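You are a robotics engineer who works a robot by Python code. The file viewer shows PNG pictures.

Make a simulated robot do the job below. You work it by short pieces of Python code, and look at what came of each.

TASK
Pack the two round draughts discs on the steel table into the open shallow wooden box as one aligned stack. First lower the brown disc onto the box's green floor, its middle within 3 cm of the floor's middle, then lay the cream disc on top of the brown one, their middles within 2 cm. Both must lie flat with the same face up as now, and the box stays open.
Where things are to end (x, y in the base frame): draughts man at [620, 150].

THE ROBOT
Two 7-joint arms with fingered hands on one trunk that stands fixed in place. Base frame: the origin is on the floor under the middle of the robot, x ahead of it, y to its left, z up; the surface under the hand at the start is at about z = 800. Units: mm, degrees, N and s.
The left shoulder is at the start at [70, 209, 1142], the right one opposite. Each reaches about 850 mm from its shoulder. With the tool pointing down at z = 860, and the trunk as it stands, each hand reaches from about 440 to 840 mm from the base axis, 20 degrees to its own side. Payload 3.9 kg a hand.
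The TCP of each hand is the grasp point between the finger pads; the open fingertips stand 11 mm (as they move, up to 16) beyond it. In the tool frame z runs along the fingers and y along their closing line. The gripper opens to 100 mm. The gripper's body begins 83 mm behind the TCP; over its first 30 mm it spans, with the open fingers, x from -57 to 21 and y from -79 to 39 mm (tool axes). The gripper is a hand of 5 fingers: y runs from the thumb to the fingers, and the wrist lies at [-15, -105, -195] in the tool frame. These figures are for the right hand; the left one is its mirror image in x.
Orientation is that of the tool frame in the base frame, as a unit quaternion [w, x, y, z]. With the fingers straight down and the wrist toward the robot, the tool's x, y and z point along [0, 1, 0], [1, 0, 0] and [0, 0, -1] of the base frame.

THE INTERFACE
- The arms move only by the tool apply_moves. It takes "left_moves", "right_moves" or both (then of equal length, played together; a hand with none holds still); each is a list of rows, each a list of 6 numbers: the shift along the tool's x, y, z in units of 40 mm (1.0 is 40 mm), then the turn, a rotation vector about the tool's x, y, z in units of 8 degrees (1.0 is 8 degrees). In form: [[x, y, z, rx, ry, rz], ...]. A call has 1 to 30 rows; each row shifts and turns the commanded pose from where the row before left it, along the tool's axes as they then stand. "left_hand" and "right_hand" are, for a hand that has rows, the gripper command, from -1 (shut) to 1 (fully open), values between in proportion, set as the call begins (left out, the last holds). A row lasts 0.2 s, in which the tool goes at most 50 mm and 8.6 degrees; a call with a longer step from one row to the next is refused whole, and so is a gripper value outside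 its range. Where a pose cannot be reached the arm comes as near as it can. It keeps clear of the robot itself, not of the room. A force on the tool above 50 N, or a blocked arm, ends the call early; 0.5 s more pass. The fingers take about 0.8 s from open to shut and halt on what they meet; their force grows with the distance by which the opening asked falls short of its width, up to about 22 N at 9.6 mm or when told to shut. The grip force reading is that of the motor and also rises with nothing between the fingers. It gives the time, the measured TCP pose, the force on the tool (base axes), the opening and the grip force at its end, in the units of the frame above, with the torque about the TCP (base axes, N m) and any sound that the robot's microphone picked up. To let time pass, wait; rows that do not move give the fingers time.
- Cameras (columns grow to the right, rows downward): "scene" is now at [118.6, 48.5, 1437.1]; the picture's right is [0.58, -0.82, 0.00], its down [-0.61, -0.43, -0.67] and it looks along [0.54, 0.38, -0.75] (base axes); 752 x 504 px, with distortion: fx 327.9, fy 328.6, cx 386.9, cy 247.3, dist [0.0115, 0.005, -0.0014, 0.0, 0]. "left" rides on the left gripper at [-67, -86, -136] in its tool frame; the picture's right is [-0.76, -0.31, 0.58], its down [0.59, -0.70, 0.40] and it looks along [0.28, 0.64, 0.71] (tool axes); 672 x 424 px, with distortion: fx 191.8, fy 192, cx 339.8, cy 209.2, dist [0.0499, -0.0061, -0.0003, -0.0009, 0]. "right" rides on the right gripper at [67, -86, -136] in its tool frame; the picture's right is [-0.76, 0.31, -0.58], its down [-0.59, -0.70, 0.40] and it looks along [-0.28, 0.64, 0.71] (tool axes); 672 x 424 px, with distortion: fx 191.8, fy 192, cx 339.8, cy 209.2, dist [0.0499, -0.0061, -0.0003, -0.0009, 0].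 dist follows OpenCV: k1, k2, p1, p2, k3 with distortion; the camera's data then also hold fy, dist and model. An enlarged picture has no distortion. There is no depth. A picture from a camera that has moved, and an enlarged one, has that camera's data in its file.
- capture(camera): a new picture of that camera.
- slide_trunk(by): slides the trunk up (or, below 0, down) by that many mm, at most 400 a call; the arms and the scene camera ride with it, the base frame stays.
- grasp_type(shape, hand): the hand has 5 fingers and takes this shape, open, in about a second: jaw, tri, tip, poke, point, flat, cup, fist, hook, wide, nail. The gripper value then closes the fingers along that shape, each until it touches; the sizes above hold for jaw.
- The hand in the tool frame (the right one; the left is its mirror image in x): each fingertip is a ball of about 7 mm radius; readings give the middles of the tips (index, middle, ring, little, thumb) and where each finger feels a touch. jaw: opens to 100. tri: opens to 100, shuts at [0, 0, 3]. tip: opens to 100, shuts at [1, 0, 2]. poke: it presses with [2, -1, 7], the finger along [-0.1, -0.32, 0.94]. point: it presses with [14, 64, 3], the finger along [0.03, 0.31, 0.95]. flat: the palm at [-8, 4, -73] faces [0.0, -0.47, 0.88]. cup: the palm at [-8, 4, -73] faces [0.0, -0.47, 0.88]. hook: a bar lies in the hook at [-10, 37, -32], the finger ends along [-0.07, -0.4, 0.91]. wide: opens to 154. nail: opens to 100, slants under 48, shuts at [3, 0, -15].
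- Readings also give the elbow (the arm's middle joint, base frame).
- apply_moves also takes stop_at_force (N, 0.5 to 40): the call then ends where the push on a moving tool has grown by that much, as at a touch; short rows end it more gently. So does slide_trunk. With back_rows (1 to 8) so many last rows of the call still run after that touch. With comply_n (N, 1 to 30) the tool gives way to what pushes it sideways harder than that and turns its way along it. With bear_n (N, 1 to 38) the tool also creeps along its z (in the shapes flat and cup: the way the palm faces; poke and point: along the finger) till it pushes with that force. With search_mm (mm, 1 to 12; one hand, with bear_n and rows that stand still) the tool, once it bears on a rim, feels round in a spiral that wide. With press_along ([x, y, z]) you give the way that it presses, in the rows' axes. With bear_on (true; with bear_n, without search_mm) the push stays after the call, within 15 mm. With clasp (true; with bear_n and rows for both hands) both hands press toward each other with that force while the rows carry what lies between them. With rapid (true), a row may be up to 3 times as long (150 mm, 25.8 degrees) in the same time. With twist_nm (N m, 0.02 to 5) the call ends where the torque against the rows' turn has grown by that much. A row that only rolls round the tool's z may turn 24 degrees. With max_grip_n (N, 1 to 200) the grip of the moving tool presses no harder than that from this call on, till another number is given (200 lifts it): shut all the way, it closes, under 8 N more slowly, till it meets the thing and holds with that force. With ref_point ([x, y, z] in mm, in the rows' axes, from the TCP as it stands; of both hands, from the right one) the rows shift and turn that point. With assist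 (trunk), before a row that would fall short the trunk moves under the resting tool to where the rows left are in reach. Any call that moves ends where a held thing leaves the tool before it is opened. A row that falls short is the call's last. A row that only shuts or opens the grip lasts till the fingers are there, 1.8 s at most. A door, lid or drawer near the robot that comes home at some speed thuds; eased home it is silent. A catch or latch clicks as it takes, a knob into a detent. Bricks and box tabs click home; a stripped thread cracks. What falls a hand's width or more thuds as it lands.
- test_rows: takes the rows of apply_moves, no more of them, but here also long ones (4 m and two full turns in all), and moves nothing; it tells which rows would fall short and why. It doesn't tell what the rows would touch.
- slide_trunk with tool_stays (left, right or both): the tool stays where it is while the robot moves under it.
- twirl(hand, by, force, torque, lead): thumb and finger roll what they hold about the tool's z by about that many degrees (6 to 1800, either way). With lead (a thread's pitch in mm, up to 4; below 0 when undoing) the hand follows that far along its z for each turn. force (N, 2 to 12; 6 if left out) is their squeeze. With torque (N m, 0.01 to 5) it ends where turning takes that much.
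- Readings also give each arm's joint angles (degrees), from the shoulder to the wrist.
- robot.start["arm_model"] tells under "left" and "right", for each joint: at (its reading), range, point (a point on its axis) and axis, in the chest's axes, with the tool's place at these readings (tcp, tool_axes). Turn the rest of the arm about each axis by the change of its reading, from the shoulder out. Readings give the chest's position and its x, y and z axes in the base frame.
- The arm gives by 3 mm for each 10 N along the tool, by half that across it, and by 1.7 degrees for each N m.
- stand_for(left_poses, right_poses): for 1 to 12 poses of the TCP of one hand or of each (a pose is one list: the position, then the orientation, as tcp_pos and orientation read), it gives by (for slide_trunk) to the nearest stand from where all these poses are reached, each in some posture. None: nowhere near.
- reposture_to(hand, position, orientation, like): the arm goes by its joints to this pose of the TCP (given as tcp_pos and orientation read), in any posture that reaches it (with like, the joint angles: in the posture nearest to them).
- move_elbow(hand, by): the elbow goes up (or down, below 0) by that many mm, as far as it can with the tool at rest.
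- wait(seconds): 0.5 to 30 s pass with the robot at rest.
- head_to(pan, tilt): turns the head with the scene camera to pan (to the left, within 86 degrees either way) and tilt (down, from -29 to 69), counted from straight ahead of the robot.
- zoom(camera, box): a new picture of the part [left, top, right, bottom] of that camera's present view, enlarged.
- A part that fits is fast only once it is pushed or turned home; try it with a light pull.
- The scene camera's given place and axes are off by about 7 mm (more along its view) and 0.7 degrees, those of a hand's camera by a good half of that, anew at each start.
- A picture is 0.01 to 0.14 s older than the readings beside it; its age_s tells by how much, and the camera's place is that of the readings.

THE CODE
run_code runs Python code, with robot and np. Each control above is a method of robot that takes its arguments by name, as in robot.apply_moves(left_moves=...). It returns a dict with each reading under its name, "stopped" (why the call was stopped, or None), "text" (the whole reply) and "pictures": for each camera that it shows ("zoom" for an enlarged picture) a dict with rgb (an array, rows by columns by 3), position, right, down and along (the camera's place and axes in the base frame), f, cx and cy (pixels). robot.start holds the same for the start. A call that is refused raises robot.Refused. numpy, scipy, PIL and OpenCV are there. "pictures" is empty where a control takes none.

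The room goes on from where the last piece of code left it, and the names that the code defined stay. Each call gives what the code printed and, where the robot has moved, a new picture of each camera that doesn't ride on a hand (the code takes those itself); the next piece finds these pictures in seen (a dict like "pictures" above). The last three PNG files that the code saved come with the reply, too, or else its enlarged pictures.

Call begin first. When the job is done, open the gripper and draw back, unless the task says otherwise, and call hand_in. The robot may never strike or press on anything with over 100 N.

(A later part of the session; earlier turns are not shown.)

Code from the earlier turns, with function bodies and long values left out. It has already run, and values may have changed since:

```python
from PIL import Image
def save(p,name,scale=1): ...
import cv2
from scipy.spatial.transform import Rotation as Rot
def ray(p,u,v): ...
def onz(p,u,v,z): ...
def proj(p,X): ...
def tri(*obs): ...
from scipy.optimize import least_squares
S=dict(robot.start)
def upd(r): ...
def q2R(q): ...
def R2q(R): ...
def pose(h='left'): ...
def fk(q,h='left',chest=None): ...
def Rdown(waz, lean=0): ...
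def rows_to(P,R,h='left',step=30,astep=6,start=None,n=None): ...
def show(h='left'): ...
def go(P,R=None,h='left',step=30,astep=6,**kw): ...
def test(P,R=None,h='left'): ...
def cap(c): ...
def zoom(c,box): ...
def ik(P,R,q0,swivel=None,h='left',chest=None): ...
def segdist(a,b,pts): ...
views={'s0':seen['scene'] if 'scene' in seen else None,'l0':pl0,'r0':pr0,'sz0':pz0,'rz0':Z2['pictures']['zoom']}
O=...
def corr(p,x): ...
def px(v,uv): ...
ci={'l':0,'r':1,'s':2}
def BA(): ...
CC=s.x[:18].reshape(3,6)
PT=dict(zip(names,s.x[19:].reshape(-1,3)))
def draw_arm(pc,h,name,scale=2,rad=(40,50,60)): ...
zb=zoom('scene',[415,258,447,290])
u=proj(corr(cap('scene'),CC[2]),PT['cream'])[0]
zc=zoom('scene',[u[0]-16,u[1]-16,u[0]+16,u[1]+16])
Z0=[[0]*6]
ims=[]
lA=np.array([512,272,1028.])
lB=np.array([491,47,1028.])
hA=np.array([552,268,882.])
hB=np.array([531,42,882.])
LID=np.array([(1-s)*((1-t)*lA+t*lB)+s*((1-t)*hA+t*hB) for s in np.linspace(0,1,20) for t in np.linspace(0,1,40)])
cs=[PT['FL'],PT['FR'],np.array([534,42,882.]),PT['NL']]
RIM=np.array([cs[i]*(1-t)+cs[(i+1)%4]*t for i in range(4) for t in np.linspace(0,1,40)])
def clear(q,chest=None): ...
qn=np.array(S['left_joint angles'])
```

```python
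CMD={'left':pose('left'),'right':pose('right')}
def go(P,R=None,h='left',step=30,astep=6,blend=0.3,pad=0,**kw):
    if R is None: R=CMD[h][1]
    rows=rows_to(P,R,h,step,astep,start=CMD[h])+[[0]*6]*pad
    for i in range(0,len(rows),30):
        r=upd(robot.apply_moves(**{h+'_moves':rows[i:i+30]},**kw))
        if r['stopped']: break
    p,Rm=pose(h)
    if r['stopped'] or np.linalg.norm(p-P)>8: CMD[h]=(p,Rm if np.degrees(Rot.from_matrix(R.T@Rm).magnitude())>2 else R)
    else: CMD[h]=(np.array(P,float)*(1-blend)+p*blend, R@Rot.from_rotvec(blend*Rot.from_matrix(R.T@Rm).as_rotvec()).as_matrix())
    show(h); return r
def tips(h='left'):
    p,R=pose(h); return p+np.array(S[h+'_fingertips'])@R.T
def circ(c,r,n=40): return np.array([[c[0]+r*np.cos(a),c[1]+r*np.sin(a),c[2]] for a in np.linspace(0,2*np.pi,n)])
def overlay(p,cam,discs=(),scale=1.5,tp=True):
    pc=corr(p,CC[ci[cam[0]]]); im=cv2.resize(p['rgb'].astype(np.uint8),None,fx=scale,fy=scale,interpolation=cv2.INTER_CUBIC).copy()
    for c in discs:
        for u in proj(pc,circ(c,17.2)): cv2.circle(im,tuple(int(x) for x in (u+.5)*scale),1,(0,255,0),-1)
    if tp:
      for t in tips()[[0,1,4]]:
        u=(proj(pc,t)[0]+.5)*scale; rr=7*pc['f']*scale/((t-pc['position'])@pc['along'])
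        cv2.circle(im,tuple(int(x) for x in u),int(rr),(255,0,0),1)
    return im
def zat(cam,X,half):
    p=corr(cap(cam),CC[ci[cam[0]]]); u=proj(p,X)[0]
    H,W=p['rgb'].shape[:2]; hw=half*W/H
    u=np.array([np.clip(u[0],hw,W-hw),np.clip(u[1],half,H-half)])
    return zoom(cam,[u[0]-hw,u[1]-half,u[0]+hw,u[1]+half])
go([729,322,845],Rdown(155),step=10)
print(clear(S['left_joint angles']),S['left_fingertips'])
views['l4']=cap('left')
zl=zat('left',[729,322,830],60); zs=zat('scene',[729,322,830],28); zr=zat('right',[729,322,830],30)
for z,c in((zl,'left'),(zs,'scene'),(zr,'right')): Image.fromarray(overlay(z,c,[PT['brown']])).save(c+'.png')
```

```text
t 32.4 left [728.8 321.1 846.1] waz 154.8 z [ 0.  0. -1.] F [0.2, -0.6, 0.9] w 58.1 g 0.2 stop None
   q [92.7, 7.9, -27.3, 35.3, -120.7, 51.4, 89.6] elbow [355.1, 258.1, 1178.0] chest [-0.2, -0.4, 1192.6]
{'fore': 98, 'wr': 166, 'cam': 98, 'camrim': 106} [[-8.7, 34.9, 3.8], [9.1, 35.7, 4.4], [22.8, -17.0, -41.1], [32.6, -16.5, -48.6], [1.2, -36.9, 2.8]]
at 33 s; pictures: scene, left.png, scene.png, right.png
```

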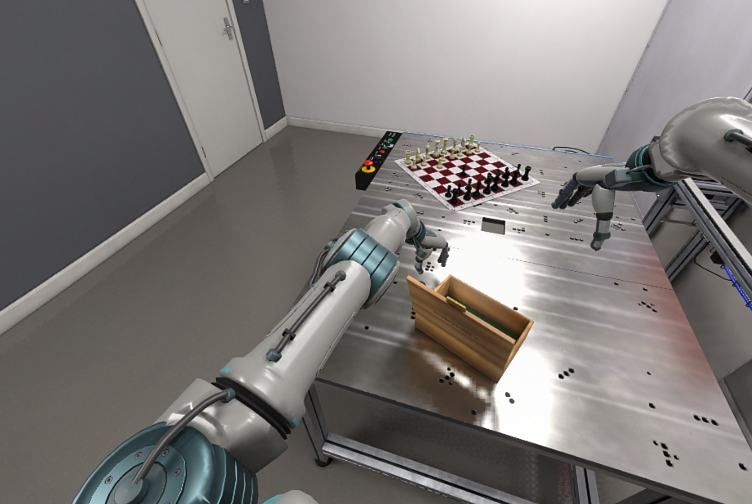

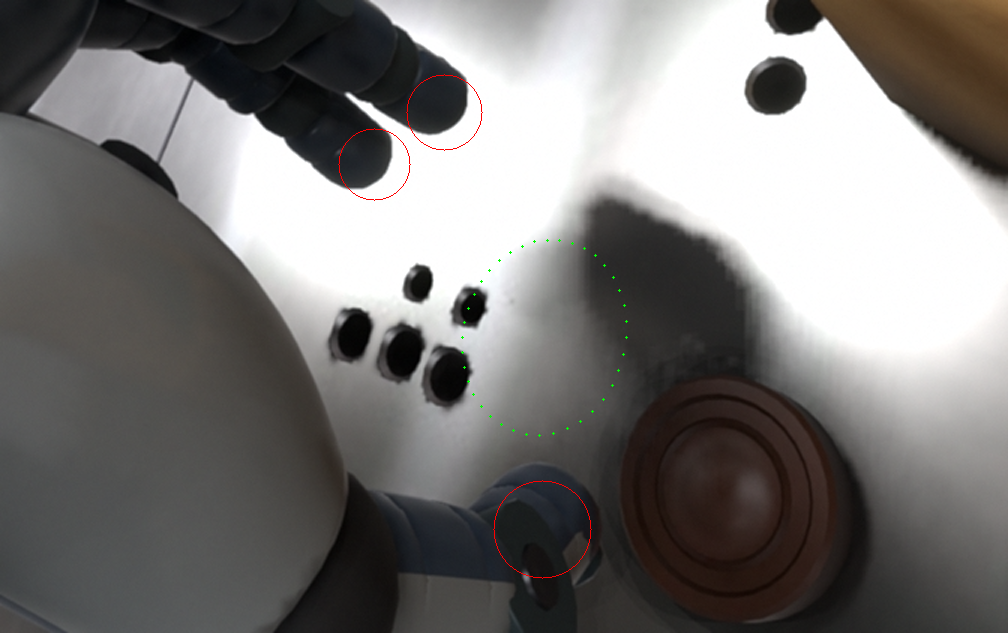

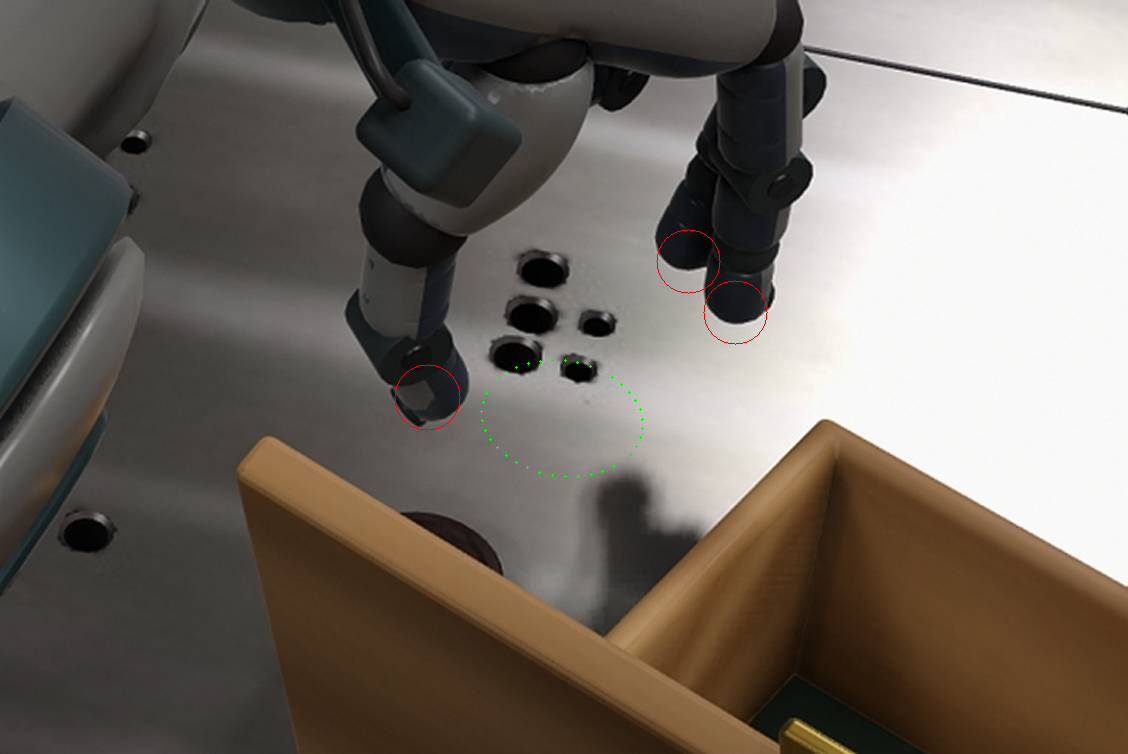

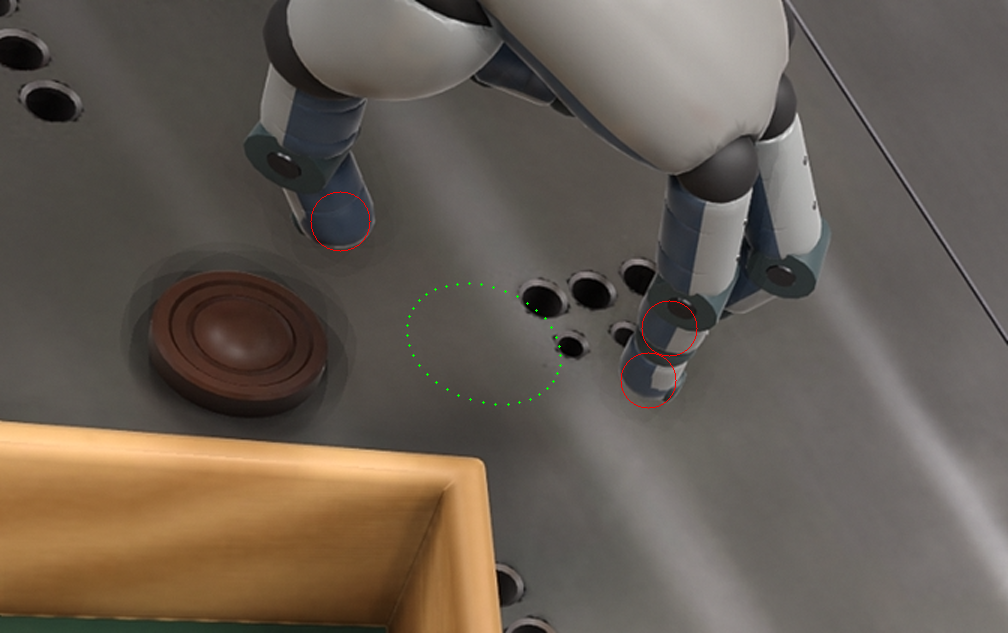

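```python
def C(p,c): return corr(p,CC[ci[c[0]]])
d15=lambda u,v:((u+.5)/1.5-.5,(v+.5)/1.5-.5)
print(tri((C(zl,'l'),*d15(728,497)),(C(zr,'r'),*d15(238,334))))
print(onz(C(zl,'l'),*d15(728,497),819),onz(C(zr,'r'),*d15(238,334),819))
r=upd(robot.wait(seconds=3)); print(r['text'])
pr=cap('right'); pl=cap('left')
B=onz(C(zr,'r'),*d15(238,334),819)
im=overlay(pr,'r',[B,PT['cream']],2)
for n in('FL','FR','NL','NR','lidLi'):
    u=(proj(C(pr,'r'),PT[n])[0]+.5)*2; cv2.circle(im,(int(u[0]),int(u[1])),4,(0,255,255),1)
Image.fromarray(im).save('r.png')
Image.fromarray(overlay(pl,'l',[B],2)).save('l.png')
```

```text
(array([678.6, 318.6, 827.9]), [4.1, 4.1])
[685.94 321.92 819.  ] [676.5  321.92 819.  ]
time: 35.6
left_tcp_pos: [728.7, 321.2, 846.4]
left_orientation: [0.0, 0.844, 0.536, 0.001]
left_contact_force: [0.6, -0.4, 0.1]
left_mean force: [-0.12, 0.13, 0.04]
left_moment: [-0.03, -0.01, 0.0]
left_gripper_width: 58.1
left_grasp_force: 0.0
left_shape: tri
left_fingertips: [[-8.7, 34.9, 3.8], [9.1, 35.7, 4.4], [22.8, -17.0, -41.1], [32.6, -16.5, -48.6], [1.2, -36.9, 2.8]]
left_joint angles: [92.7, 7.9, -27.3, 35.4, -120.6, 51.3, 89.5]
left_elbow: [355.1, 258.1, 1178.0]
right_tcp_pos: [690.6, 39.6, 1147.3]
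right_orientation: [0.0, 0.383, 0.924, 0.0]
right_contact_force: [-0.2, 0.5, -0.4]
right_mean force: [-0.01, 0.0, 0.09]
right_moment: [0.03, 0.01, 0.01]
right_gripper_width: 100.1
right_grasp_force: 0.0
right_shape: jaw
right_fingertips: [[5.9, 55.4, -0.4], [-11.0, 56.7, 3.7], [-28.0, 57.3, -0.8], [-43.4, 52.4, -20.4], [-0.4, -58.4, 3.3]]
right_joint angles: [123.0, 0.8, 44.1, 44.9, -7.4, -61.6, -3.7]
right_elbow: [322.2, -189.2, 1327.9]
trunk travel left (down, up): [-834.0, 6.0]
chest position: [-0.3, -0.5, 1192.6]
chest axes: [[1.0, 0.0, 0.0], [0.0, 1.0, 0.0], [0.0, 0.0, 1.0]]
head pan, tilt: [34.9, 41.9]
at 36 s; pictures: scene, r.png, l.png
```

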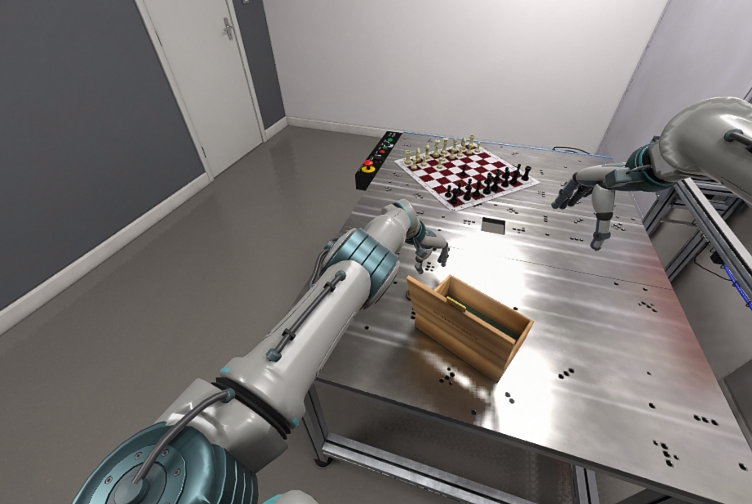

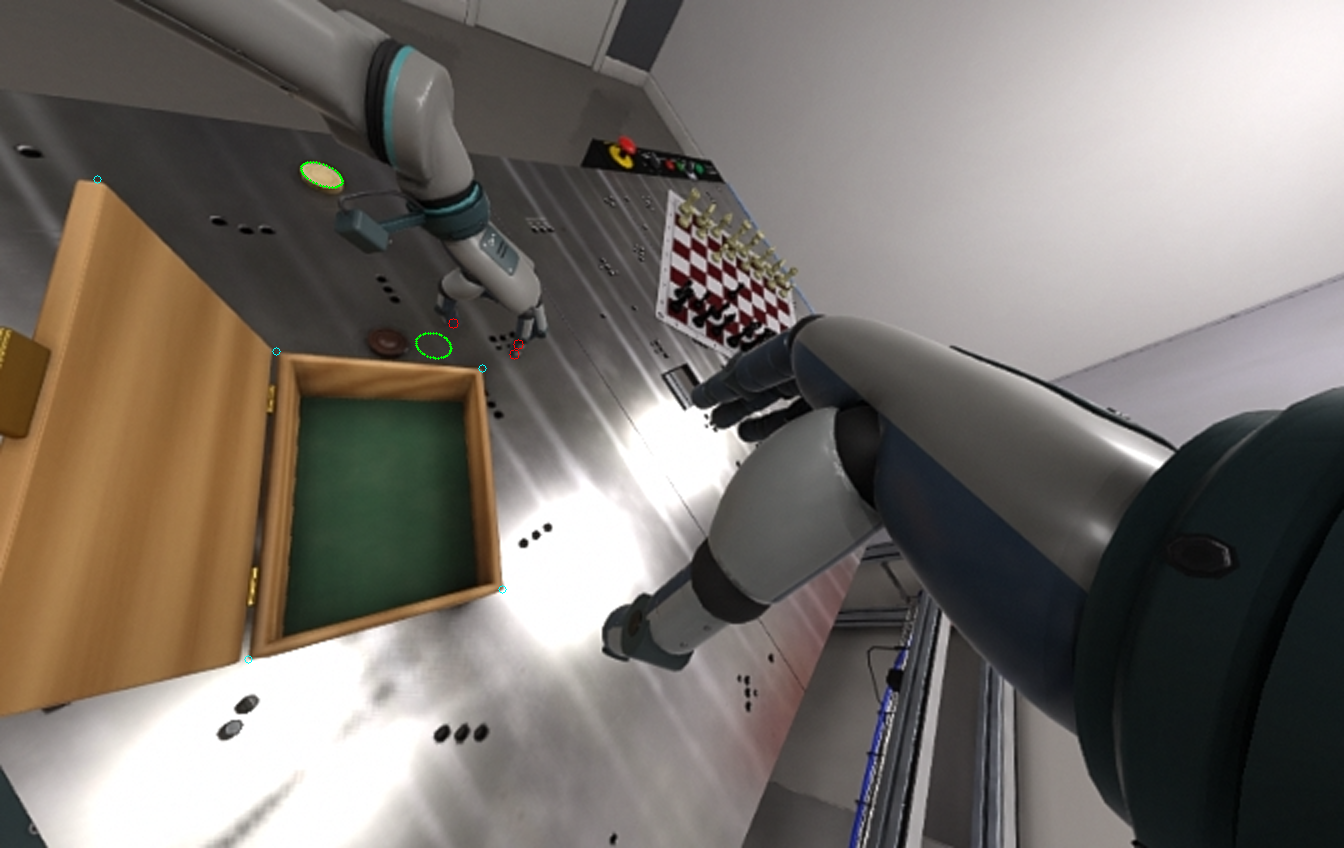

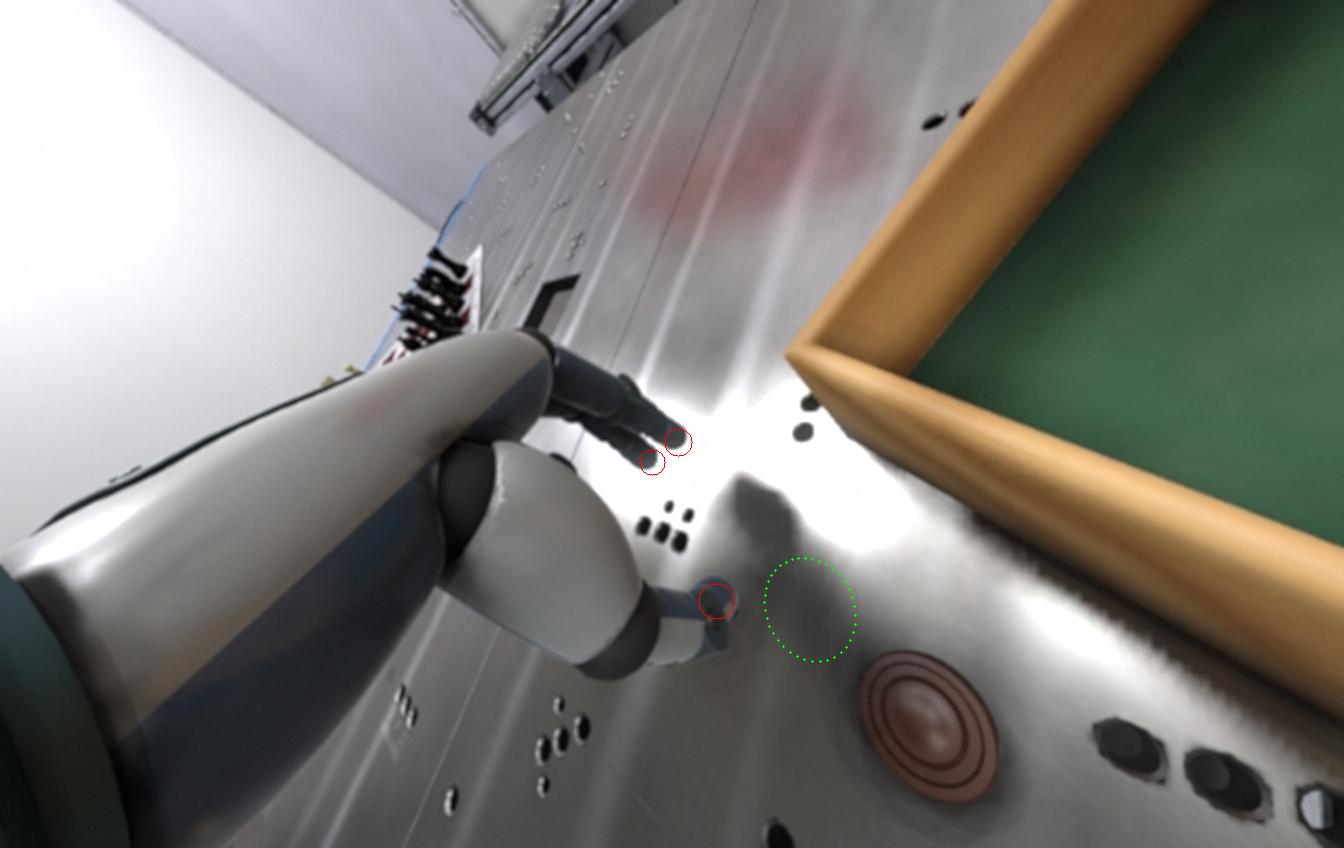

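```python
d2=lambda u,v:((u+.5)/2-.5,(v+.5)/2-.5)
print(tri((C(pl,'l'),*d2(929,722)),(C(pr,'r'),*d2(386,340))),onz(C(pl,'l'),*d2(929,722),819),onz(C(pr,'r'),*d2(386,340),819))
ims=[]
for i in range(3):
    ims.append(zoom('right',[150,140,270,200])['rgb'])
    r=upd(robot.wait(seconds=2)); print(S['time'])
Image.fromarray(np.vstack(ims).astype(np.uint8)).save('a.png')
```

```text
(array([632.8, 322.5, 823.5]), [0.2, 0.2]) [633.07 323.42 819.  ] [633.1  325.47 819.  ]
37.6
39.6
41.6
at 42 s; pictures: scene, a.png
```

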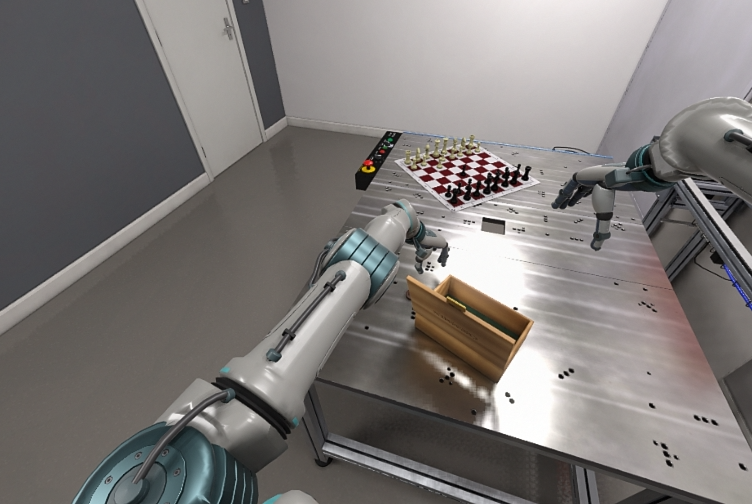

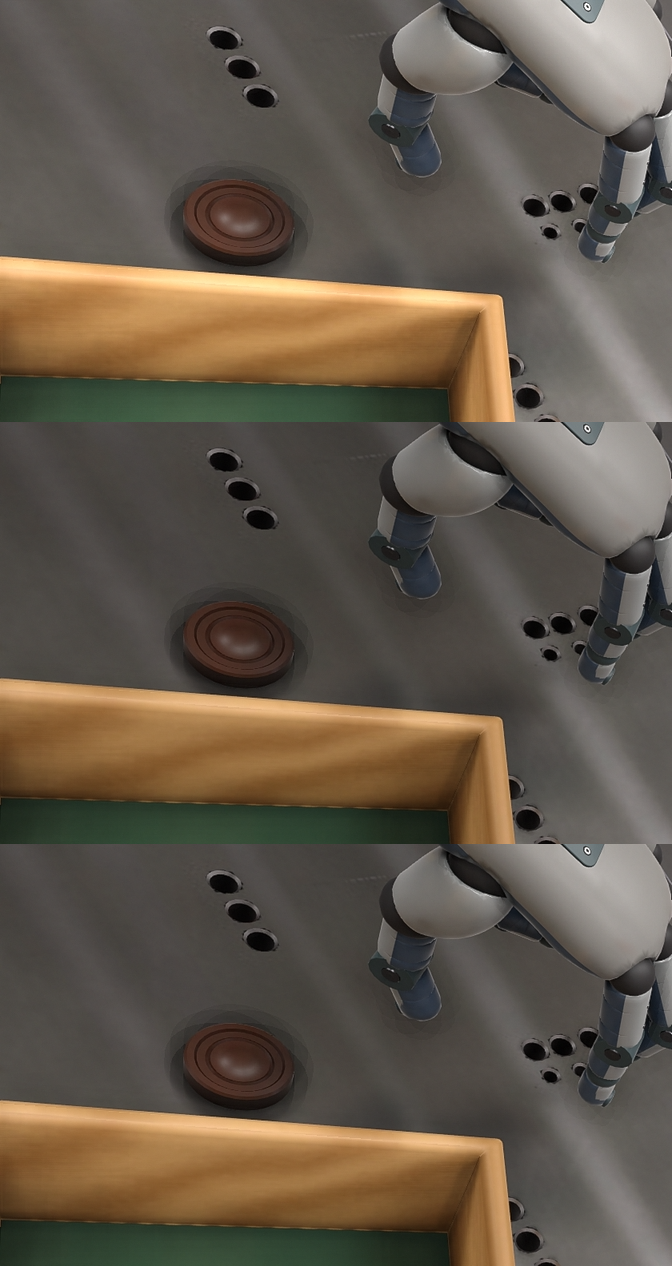

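```python
B=np.array([633,323.5,819.])
def pathcheck(P,R,n=6):
    p0,R0=CMD['left']; q=np.array(S['left_joint angles']); rv=Rot.from_matrix(R0.T@R).as_rotvec()
    for t in np.linspace(0,1,n):
        q,c=ik(p0+(np.array(P)-p0)*t,R0@Rot.from_rotvec(rv*t).as_matrix(),q); print(round(t,2),q.round(0),round(c,2),clear(q))
go([725,335,915],Rdown(145),step=15,left_hand=0.05)
pathcheck([633,330,915],Rdown(133))
q,c=ik(np.array([633,324,818]),Rdown(133),np.array(S['left_joint angles'])); print(q,clear(q))
```

```text
t 43.0 left [722.3 334.5 913.6] waz 145.0 z [ 0.  0. -1.] F [-0.5, 0.3, -0.5] w 53.9 g 0.2 stop None
   q [98.9, 9.8, -30.5, 34.9, -127.0, 65.9, 80.4] elbow [350.7, 273.6, 1212.8] chest [-0.4, -0.5, 1192.6]
0.0 [  98.   10.  -31.   33. -127.   66.   81.] 0.0 {'fore': 153, 'wr': 207, 'cam': 120, 'camrim': 181}
0.2 [ 103.    9.  -29.   44. -127.   66.   74.] 0.0 {'fore': 160, 'wr': 200, 'cam': 107, 'camrim': 181}
0.4 [ 107.    9.  -28.   51. -127.   65.   67.] 0.0 {'fore': 164, 'wr': 193, 'cam': 96, 'camrim': 182}
0.6 [ 111.    8.  -27.   58. -127.   65.   62.] 0.0 {'fore': 167, 'wr': 186, 'cam': 87, 'camrim': 183}
0.8 [ 114.    9.  -26.   63. -127.   65.   57.] 0.0 {'fore': 168, 'wr': 181, 'cam': 81, 'camrim': 185}
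1.0 [ 117.    9.  -25.   69. -128.   66.   52.] 0.0 {'fore': 169, 'wr': 177, 'cam': 80, 'camrim': 188}
[ 103.12   12.14  -19.79   60.17 -122.62   59.46   49.44] {'fore': 114, 'wr': 150, 'cam': 71, 'camrim': 107}
at 43 s; pictures: scene
```

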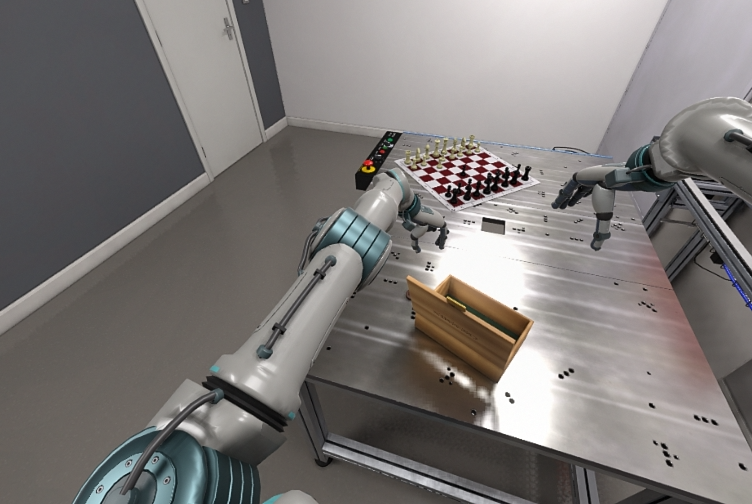

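```python
go([633,328,915],Rdown(134),step=20)
go([633,326,850],Rdown(134),step=12)
print(clear(S['left_joint angles']),S['left_fingertips'])
views['l5']=cap('left')
def look(X,discs,hl=60,hr=35):
    global zl,zr
    zl=zat('left',X,hl); zr=zat('right',X,hr)
    for z,c in((zl,'left'),(zr,'right')): Image.fromarray(overlay(z,c,discs)).save(c+'.png')
look([633,324,835],[B])
save(views['l5'],'l.png',2)
```

```text
t 44.6 left [633.6 326.3 916.3] waz 133.9 z [-0.  0. -1.] F [0.5, -0.3, 0.6] w 54.9 g 0.1 stop None
   q [118.7, 10.0, -22.9, 70.2, -129.9, 62.6, 54.3] elbow [330.0, 273.4, 1305.8] chest [0.0, -0.4, 1192.4]
t 46.2 left [632.9 324.2 850.3] waz 133.8 z [-0. -0. -1.] F [0.4, 0.3, 0.1] w 54.9 g 0.0 stop None
   q [109.1, 11.9, -20.2, 64.7, -125.2, 59.3, 51.4] elbow [344.7, 278.9, 1256.1] chest [-0.1, -0.4, 1192.4]
{'fore': 131, 'wr': 153, 'cam': 70, 'camrim': 131} [[-8.1, 33.2, 4.1], [9.2, 33.2, 4.2], [22.8, -17.0, -41.1], [32.6, -16.5, -48.6], [0.5, -34.1, 2.3]]
at 46 s; pictures: scene, left.png, right.png, l.png
```

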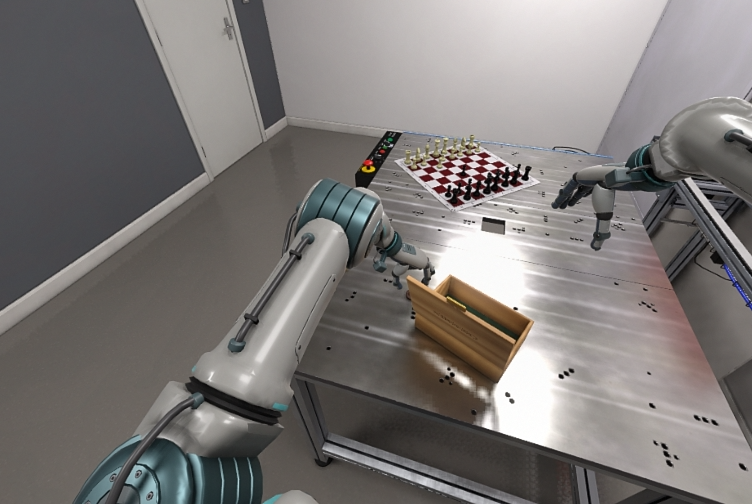

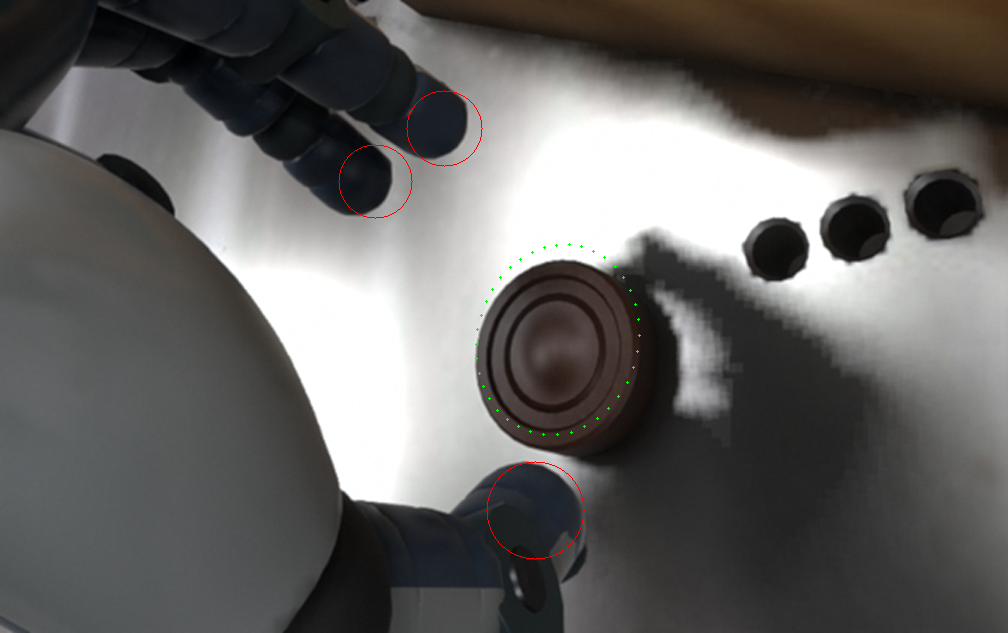

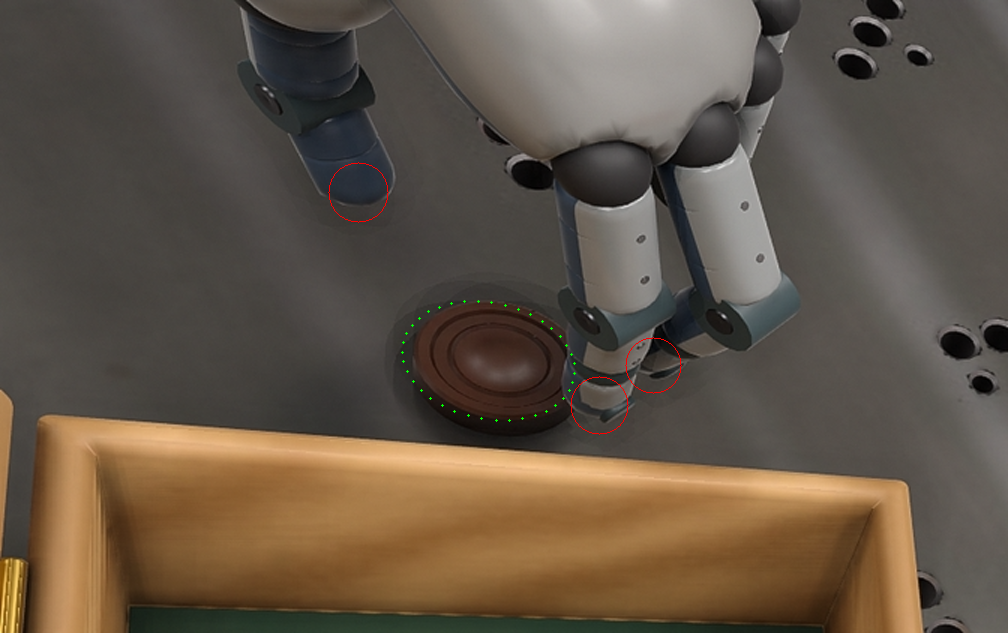

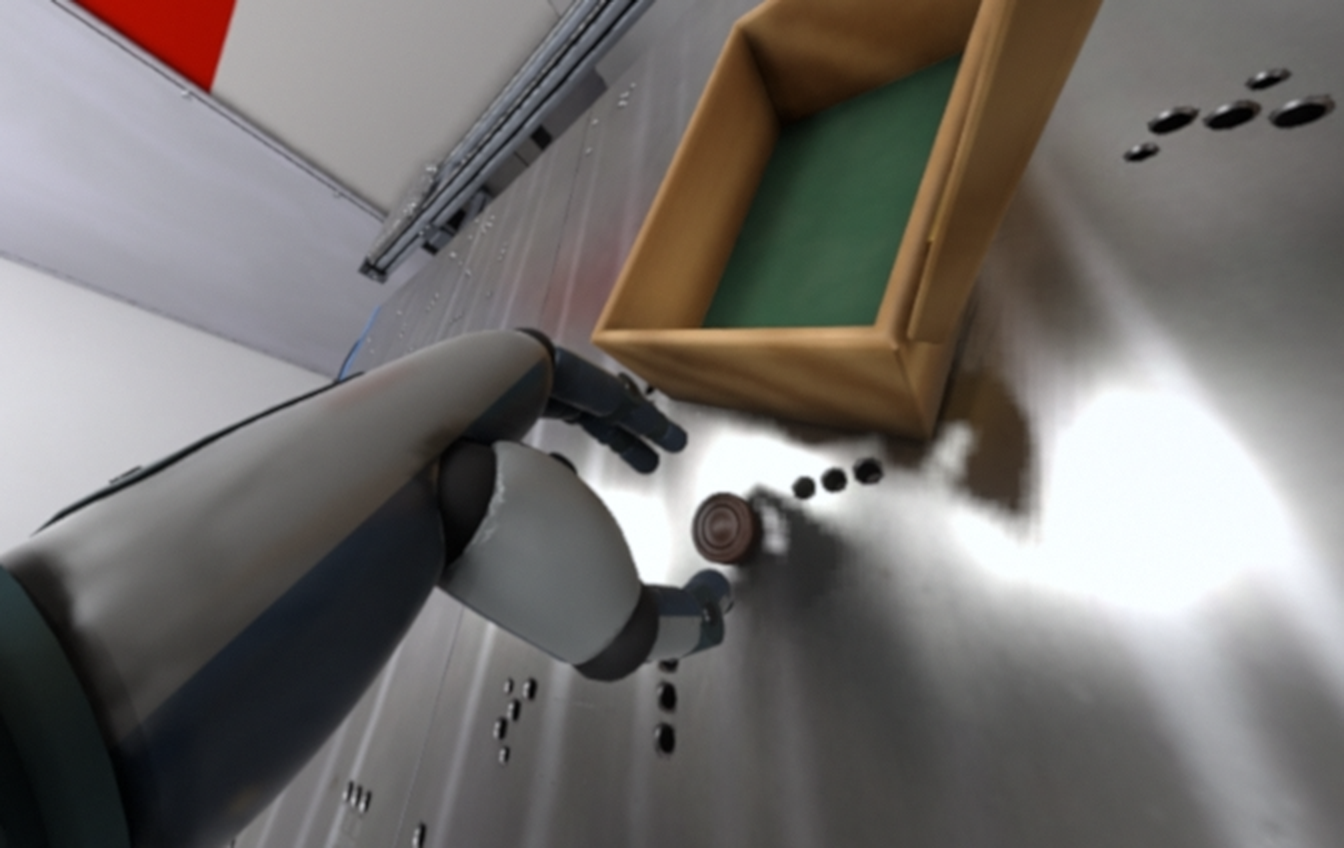

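```python
print(onz(C(zl,'l'),*d15(555,353),819),onz(C(zr,'r'),*d15(500,359),819),tri((C(zl,'l'),*d15(555,353)),(C(zr,'r'),*d15(500,359))))
go([634,326,833],Rdown(134),step=10)
r=go([634,326,808],Rdown(134),step=2,stop_at_force=2.5)
print(r['text'])
look([633,324,820],[B])
```

```text
[631.67 326.37 819.  ] [635.06 323.92 819.  ] (array([635.2, 326.5, 814.3]), [0.5, 0.5])
t 47.1 left [634.  325.6 833.2] waz 133.8 z [-0. -0. -1.] F [-0.4, 0.5, -0.1] w 54.9 g 0.1 stop None
   q [106.1, 12.4, -19.5, 62.4, -124.2, 58.8, 50.9] elbow [347.6, 279.2, 1242.6] chest [-0.3, -0.5, 1192.4]
t 50.2 left [635.  324.8 811.9] waz 133.8 z [-0.  0. -1.] F [-0.2, 0.7, 1.2] w 54.9 g 0.1 stop stopped in row 13 (left hand): the force on the tool changed by as much as was asked; the commanded pose now lies on the row's line, as far along as the tool got
   q [102.4, 12.8, -18.8, 59.5, -122.9, 58.2, 50.5] elbow [348.4, 280.1, 1224.0] chest [-0.4, -0.5, 1192.4]
time: 50.2
left_tcp_pos: [635.0, 324.8, 811.9]
left_orientation: [-0.002, 0.928, 0.373, -0.001]
left_contact_force: [-0.2, 0.7, 1.2]
left_moment: [-0.01, -0.03, 0.0]
left_gripper_width: 54.9
left_grasp_force: 0.1
left_shape: tri
left_fingertips: [[-8.1, 33.2, 4.1], [9.2, 33.2, 4.2], [22.8, -17.0, -41.1], [32.6, -16.5, -48.6], [0.5, -34.1, 2.3]]
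left_joint angles: [102.4, 12.8, -18.8, 59.5, -122.9, 58.2, 50.5]
left_elbow: [348.4, 280.1, 1224.0]
right_tcp_pos: [690.5, 39.6, 1147.3]
right_orientation: [0.0, 0.383, 0.924, 0.0]
right_contact_force: [0.2, -0.3, -0.4]
right_moment: [-0.01, 0.01, 0.01]
right_gripper_width: 100.1
right_grasp_force: 0.1
right_shape: jaw
right_fingertips: [[5.9, 55.4, -0.4], [-11.0, 56.7, 3.7], [-28.0, 57.3, -0.8], [-43.4, 52.4, -20.4], [-0.4, -58.4, 3.3]]
right_joint angles: [122.8, 1.1, 44.9, 44.9, -8.4, -61.8, -3.3]
right_elbow: [323.7, -191.6, 1332.4]
left joints allow a turn about the tool's z of: [30.0, -160.0]
trunk travel left (down, up): [-833.0, 7.0]
chest position: [-0.4, -0.5, 1192.4]
chest axes: [[1.0, 0.0, 0.0001], [0.0, 1.0, 0.0], [-0.0001, 0.0, 1.0]]
head pan, tilt: [34.9, 41.9]
stopped in row 13 (left hand): the force on the tool changed by as much as was asked; the commanded pose now lies on the row's line, as far along as the tool got
at 50 s; pictures: scene, left.png, right.png
```

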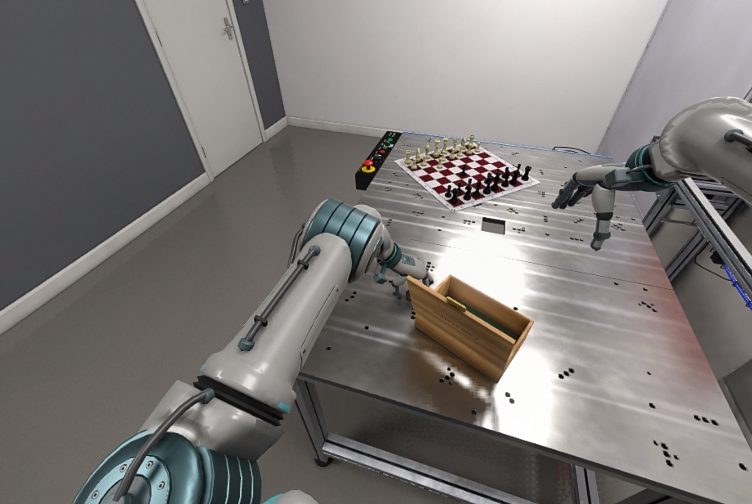

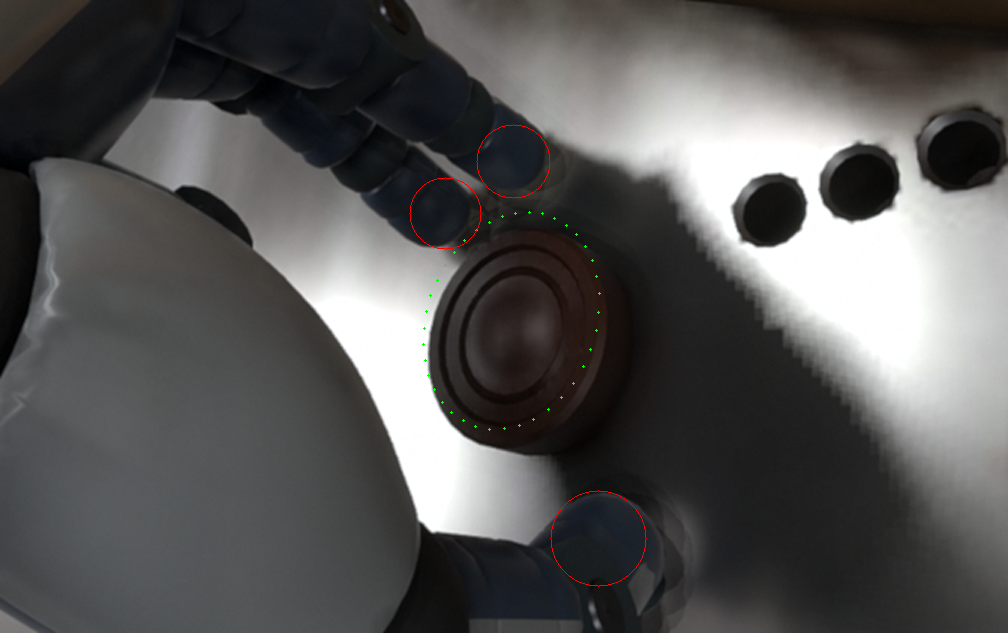

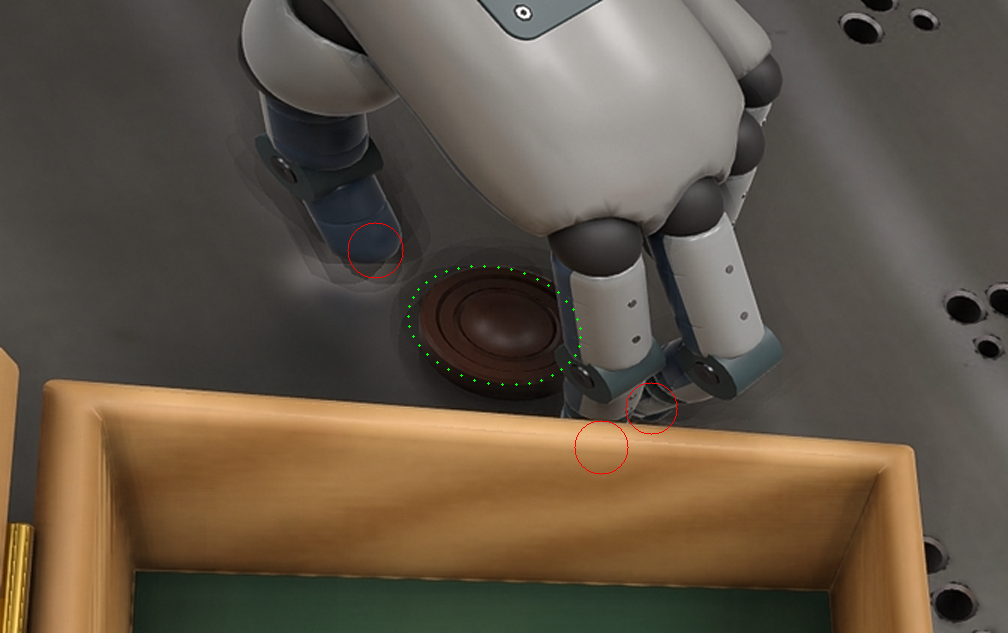

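```python
views['l6z']=zl; views['r6z']=zr
O['brown0']=O.pop('brown'); O['brown0']['l3']=(762,539)
O['A'].update({'l3':(1178,733),'l5':(834,480)}); O['F']['l3']=(963,182); O['M']['l3']=(690,542); O['G']['l5']=(1231,114); O['B']['l5']=(666,696)
O['FL'].update({'l3':(831,408),'l5':(591,338)}); O['FR']['l5']=(735,22); O['NLb']['l5']=(932,438); O['fFR']['l5']=(780,123)
O['brown']={'l5':(722,526),'l6z':(512,336),'r6z':(499,323)}
O['A']['l6z']=(860,182)
def px(v,uv):
    if v=='sz0': return np.array(uv,float)
    return (np.array(uv,float)+0.5)/(1.5 if v.endswith('z') else 2)-0.5
names=list(O)
def BA():
    X0=np.array([tri(*[(views[v],*px(v,uv)) for v,uv in O[n].items()])[0] for n in names])
    def f(x):
        Cc=x[:18].reshape(3,6); zt=x[18]; X=x[19:].reshape(-1,3); r=[(zt-801)/0.5]
        V={v:corr(p,Cc[ci[v[0]]]) for v,p in views.items() if p is not None}
        for i,n in enumerate(names):
            for v,uv in O[n].items():
                r+=list((proj(V[v],X[i])[0]-px(v,uv))/(V[v]['f']*0.004))
            if len(n)==1: r.append((X[i,2]-zt)/0.3)
            if n in('brown','brown0','cream'): r.append((X[i,2]-zt-9)/0.5)
        r+=list((Cc/np.array([[2.5]*3+[.3]*3]*2+[[5]*3+[.5]*3])).ravel())
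        return np.array(r)
    return least_squares(f,np.r_[np.zeros(18),801,X0.ravel()],loss='soft_l1')
s=BA(); CC=s.x[:18].reshape(3,6); ZT=s.x[18]; PT=dict(zip(names,s.x[19:].reshape(-1,3)))
print(CC,ZT,np.sqrt(np.mean(s.fun**2)))
for n in names: print(n,PT[n].round(1),[round(float(np.linalg.norm(proj(corr(views[v],CC[ci[v[0]]]),PT[n])[0]-px(v,uv))),1) for v,uv in O[n].items()])
p,R=pose(); print(R.T@(PT['brown']-p), R.T@(onz(C(zl,'l'),*d15(512,336),810)-p))
Image.fromarray(overlay(zl,'l',[PT['brown']])).save('left.png')
```

```text
[[  2.16  -4.8   10.56  -0.14  -0.14   0.53]
 [ -2.1    2.75  -0.22   0.22   0.15   0.19]
 [ -1.13  -1.36 -14.8    0.04   0.    -0.47]] 801.1128657992564 0.6930349823887164
A [590.4 291.3 801.1] [0.5, 0.4, 0.3, 1.0, 0.6, 0.2, 0.5, 4.9]
B [647.  405.8 801.1] [0.1, 0.4, 0.3, 0.9, 0.8, 0.9, 0.3, 0.5]
C [648.1 -78.  801.1] [1.7, 0.4, 0.5, 0.6]
D [482.5 364.5 801.1] [0.3, 0.7, 0.4, 1.0, 1.0, 0.2]
E [538.6 458.9 801.1] [0.3, 0.3, 0.5, 0.9, 0.8]
F [746.4  71.  801.1] [0.3, 0.3, 0.8, 0.3]
G [483.4 135.8 801.1] [0.2, 0.3, 0.9, 0.8, 1.4, 0.1]
H [421.5 501.9 801.1] [0.5, 0.4, 1.3, 0.7]
I [523.9  12.2 801.2] [0.4, 0.2, 0.6, 1.3]
J [383.  403.1 801.1] [0.7, 0.2, 0.7]
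K [449.1  57.3 801.1] [0.9, 0.6, 0.7, 0.3]
M [778.3 351.8 801.1] [0.7, 0.5, 0.7, 0.5, 0.6, 0.6, 0.2]
N [704.7 580.7 801.1] [0.3, 0.4, 1.0, 0.3, 0.5, 0.3]
cream [603.4 551.9 810. ] [0.4, 0.9, 1.2, 0.3, 0.5]
FL [704.2 253.3 875.6] [1.3, 0.2, 0.6, 1.2, 1.4, 1.4, 0.4, 0.9, 0.5]
FR [682.   26.1 875.7] [0.5, 0.4, 0.8, 0.6, 1.3, 0.7, 0.9]
NL [555.9 267.2 875.4] [0.5, 0.6, 0.6, 1.6]
NR [534.4  39.1 871.7] [1.0, 0.6, 2.0]
NLb [556.7 267.6 801.8] [1.4, 0.5, 0.7, 1.7, 1.2, 1.3]
lidLo [ 507.4  272.6 1020.1] [2.6, 1.9, 1.7, 0.4, 0.3]
lidLi [ 514.5  271.6 1022.7] [1.5, 1.7, 0.7, 0.8, 0.3]
lidRo [ 486.4   45.5 1019.9] [0.1, 1.4, 1.2]
fFL [696.6 244.8 809.3] [0.0, 0.0]
fFR [676.2  34.2 813.4] [0.8, 0.3, 0.2]
brown0 [731.5 320.5 810.1] [0.2, 0.7, 0.2, 0.2, 0.4, 1.6, 0.2, 0.4]
brown [635.8 325.9 810.1] [0.1, 1.0, 5.2]
[ 1.35 -0.2   1.81] [ 1.65 -0.19  1.9 ]
at 50 s; pictures: left.png
```

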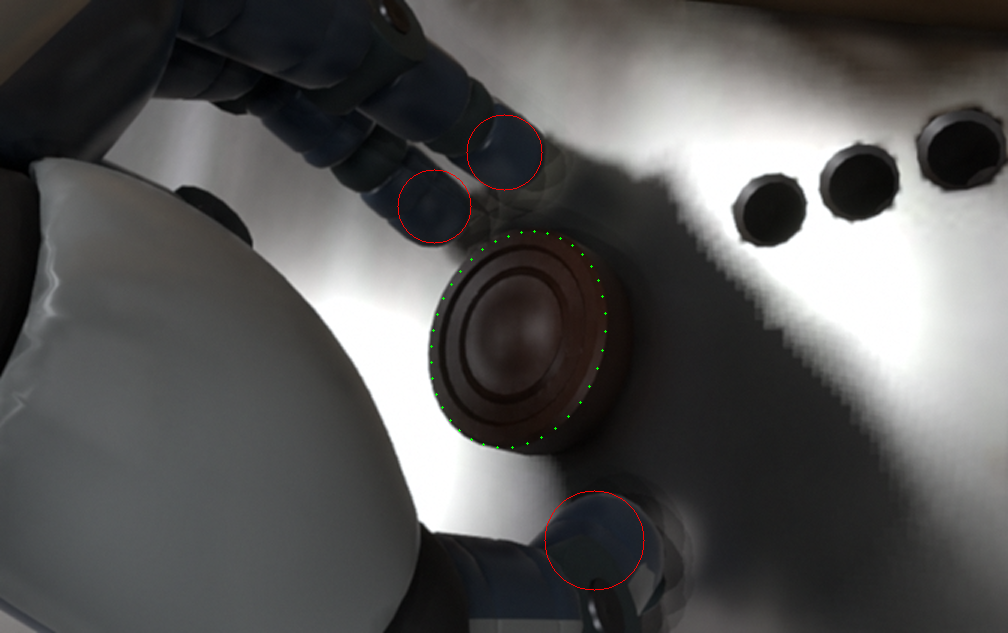

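```python
r=upd(robot.apply_moves(left_moves=[[0]*6]*8,left_hand=-1,max_grip_n=6)); print(r['text'])
look([635,325,815],[PT['brown']],45,30)
```

```text
time: 53.4
left_tcp_pos: [635.0, 324.8, 812.1]
left_orientation: [-0.001, 0.928, 0.373, -0.001]
left_contact_force: [-0.5, 0.1, 1.1]
left_mean force: [-0.06, 0.09, 0.64]
left_moment: [-0.01, 0.01, 0.01]
left_gripper_width: 26.3
left_grasp_force: 6.0
left_shape: tri
left_fingertips: [[-9.6, 16.3, 4.3], [9.0, 18.0, 4.1], [23.1, -19.1, -54.7], [31.6, -17.0, -62.0], [0.4, -26.1, 3.7]]
left_touch: [[-7.3, 11.7, 3.5], [7.3, 13.2, 3.9], -, -, [-0.9, -22.1, 3.5]]
left_joint angles: [102.4, 12.8, -18.8, 59.5, -122.9, 58.2, 50.5]
left_elbow: [348.4, 280.1, 1224.0]
right_tcp_pos: [690.5, 39.6, 1147.4]
right_orientation: [0.0, 0.383, 0.924, 0.0]
right_contact_force: [-0.4, -0.9, -0.7]
right_mean force: [0.01, 0.14, -0.01]
right_moment: [0.03, 0.0, 0.01]
right_gripper_width: 100.1
right_grasp_force: 0.0
right_shape: jaw
right_fingertips: [[5.9, 55.4, -0.4], [-11.0, 56.7, 3.7], [-28.0, 57.3, -0.8], [-43.4, 52.4, -20.4], [-0.4, -58.4, 3.3]]
right_joint angles: [122.8, 1.1, 44.9, 44.9, -8.4, -61.8, -3.3]
right_elbow: [323.7, -191.6, 1332.4]
left joints allow a turn about the tool's z of: [30.0, -160.0]
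trunk travel left (down, up): [-833.0, 7.0]
chest position: [-0.4, -0.6, 1192.4]
chest axes: [[1.0, 0.0, 0.0001], [0.0, 1.0, 0.0001], [-0.0001, -0.0001, 1.0]]
head pan, tilt: [34.9, 41.9]
at 53 s; pictures: scene, left.png, right.png
```

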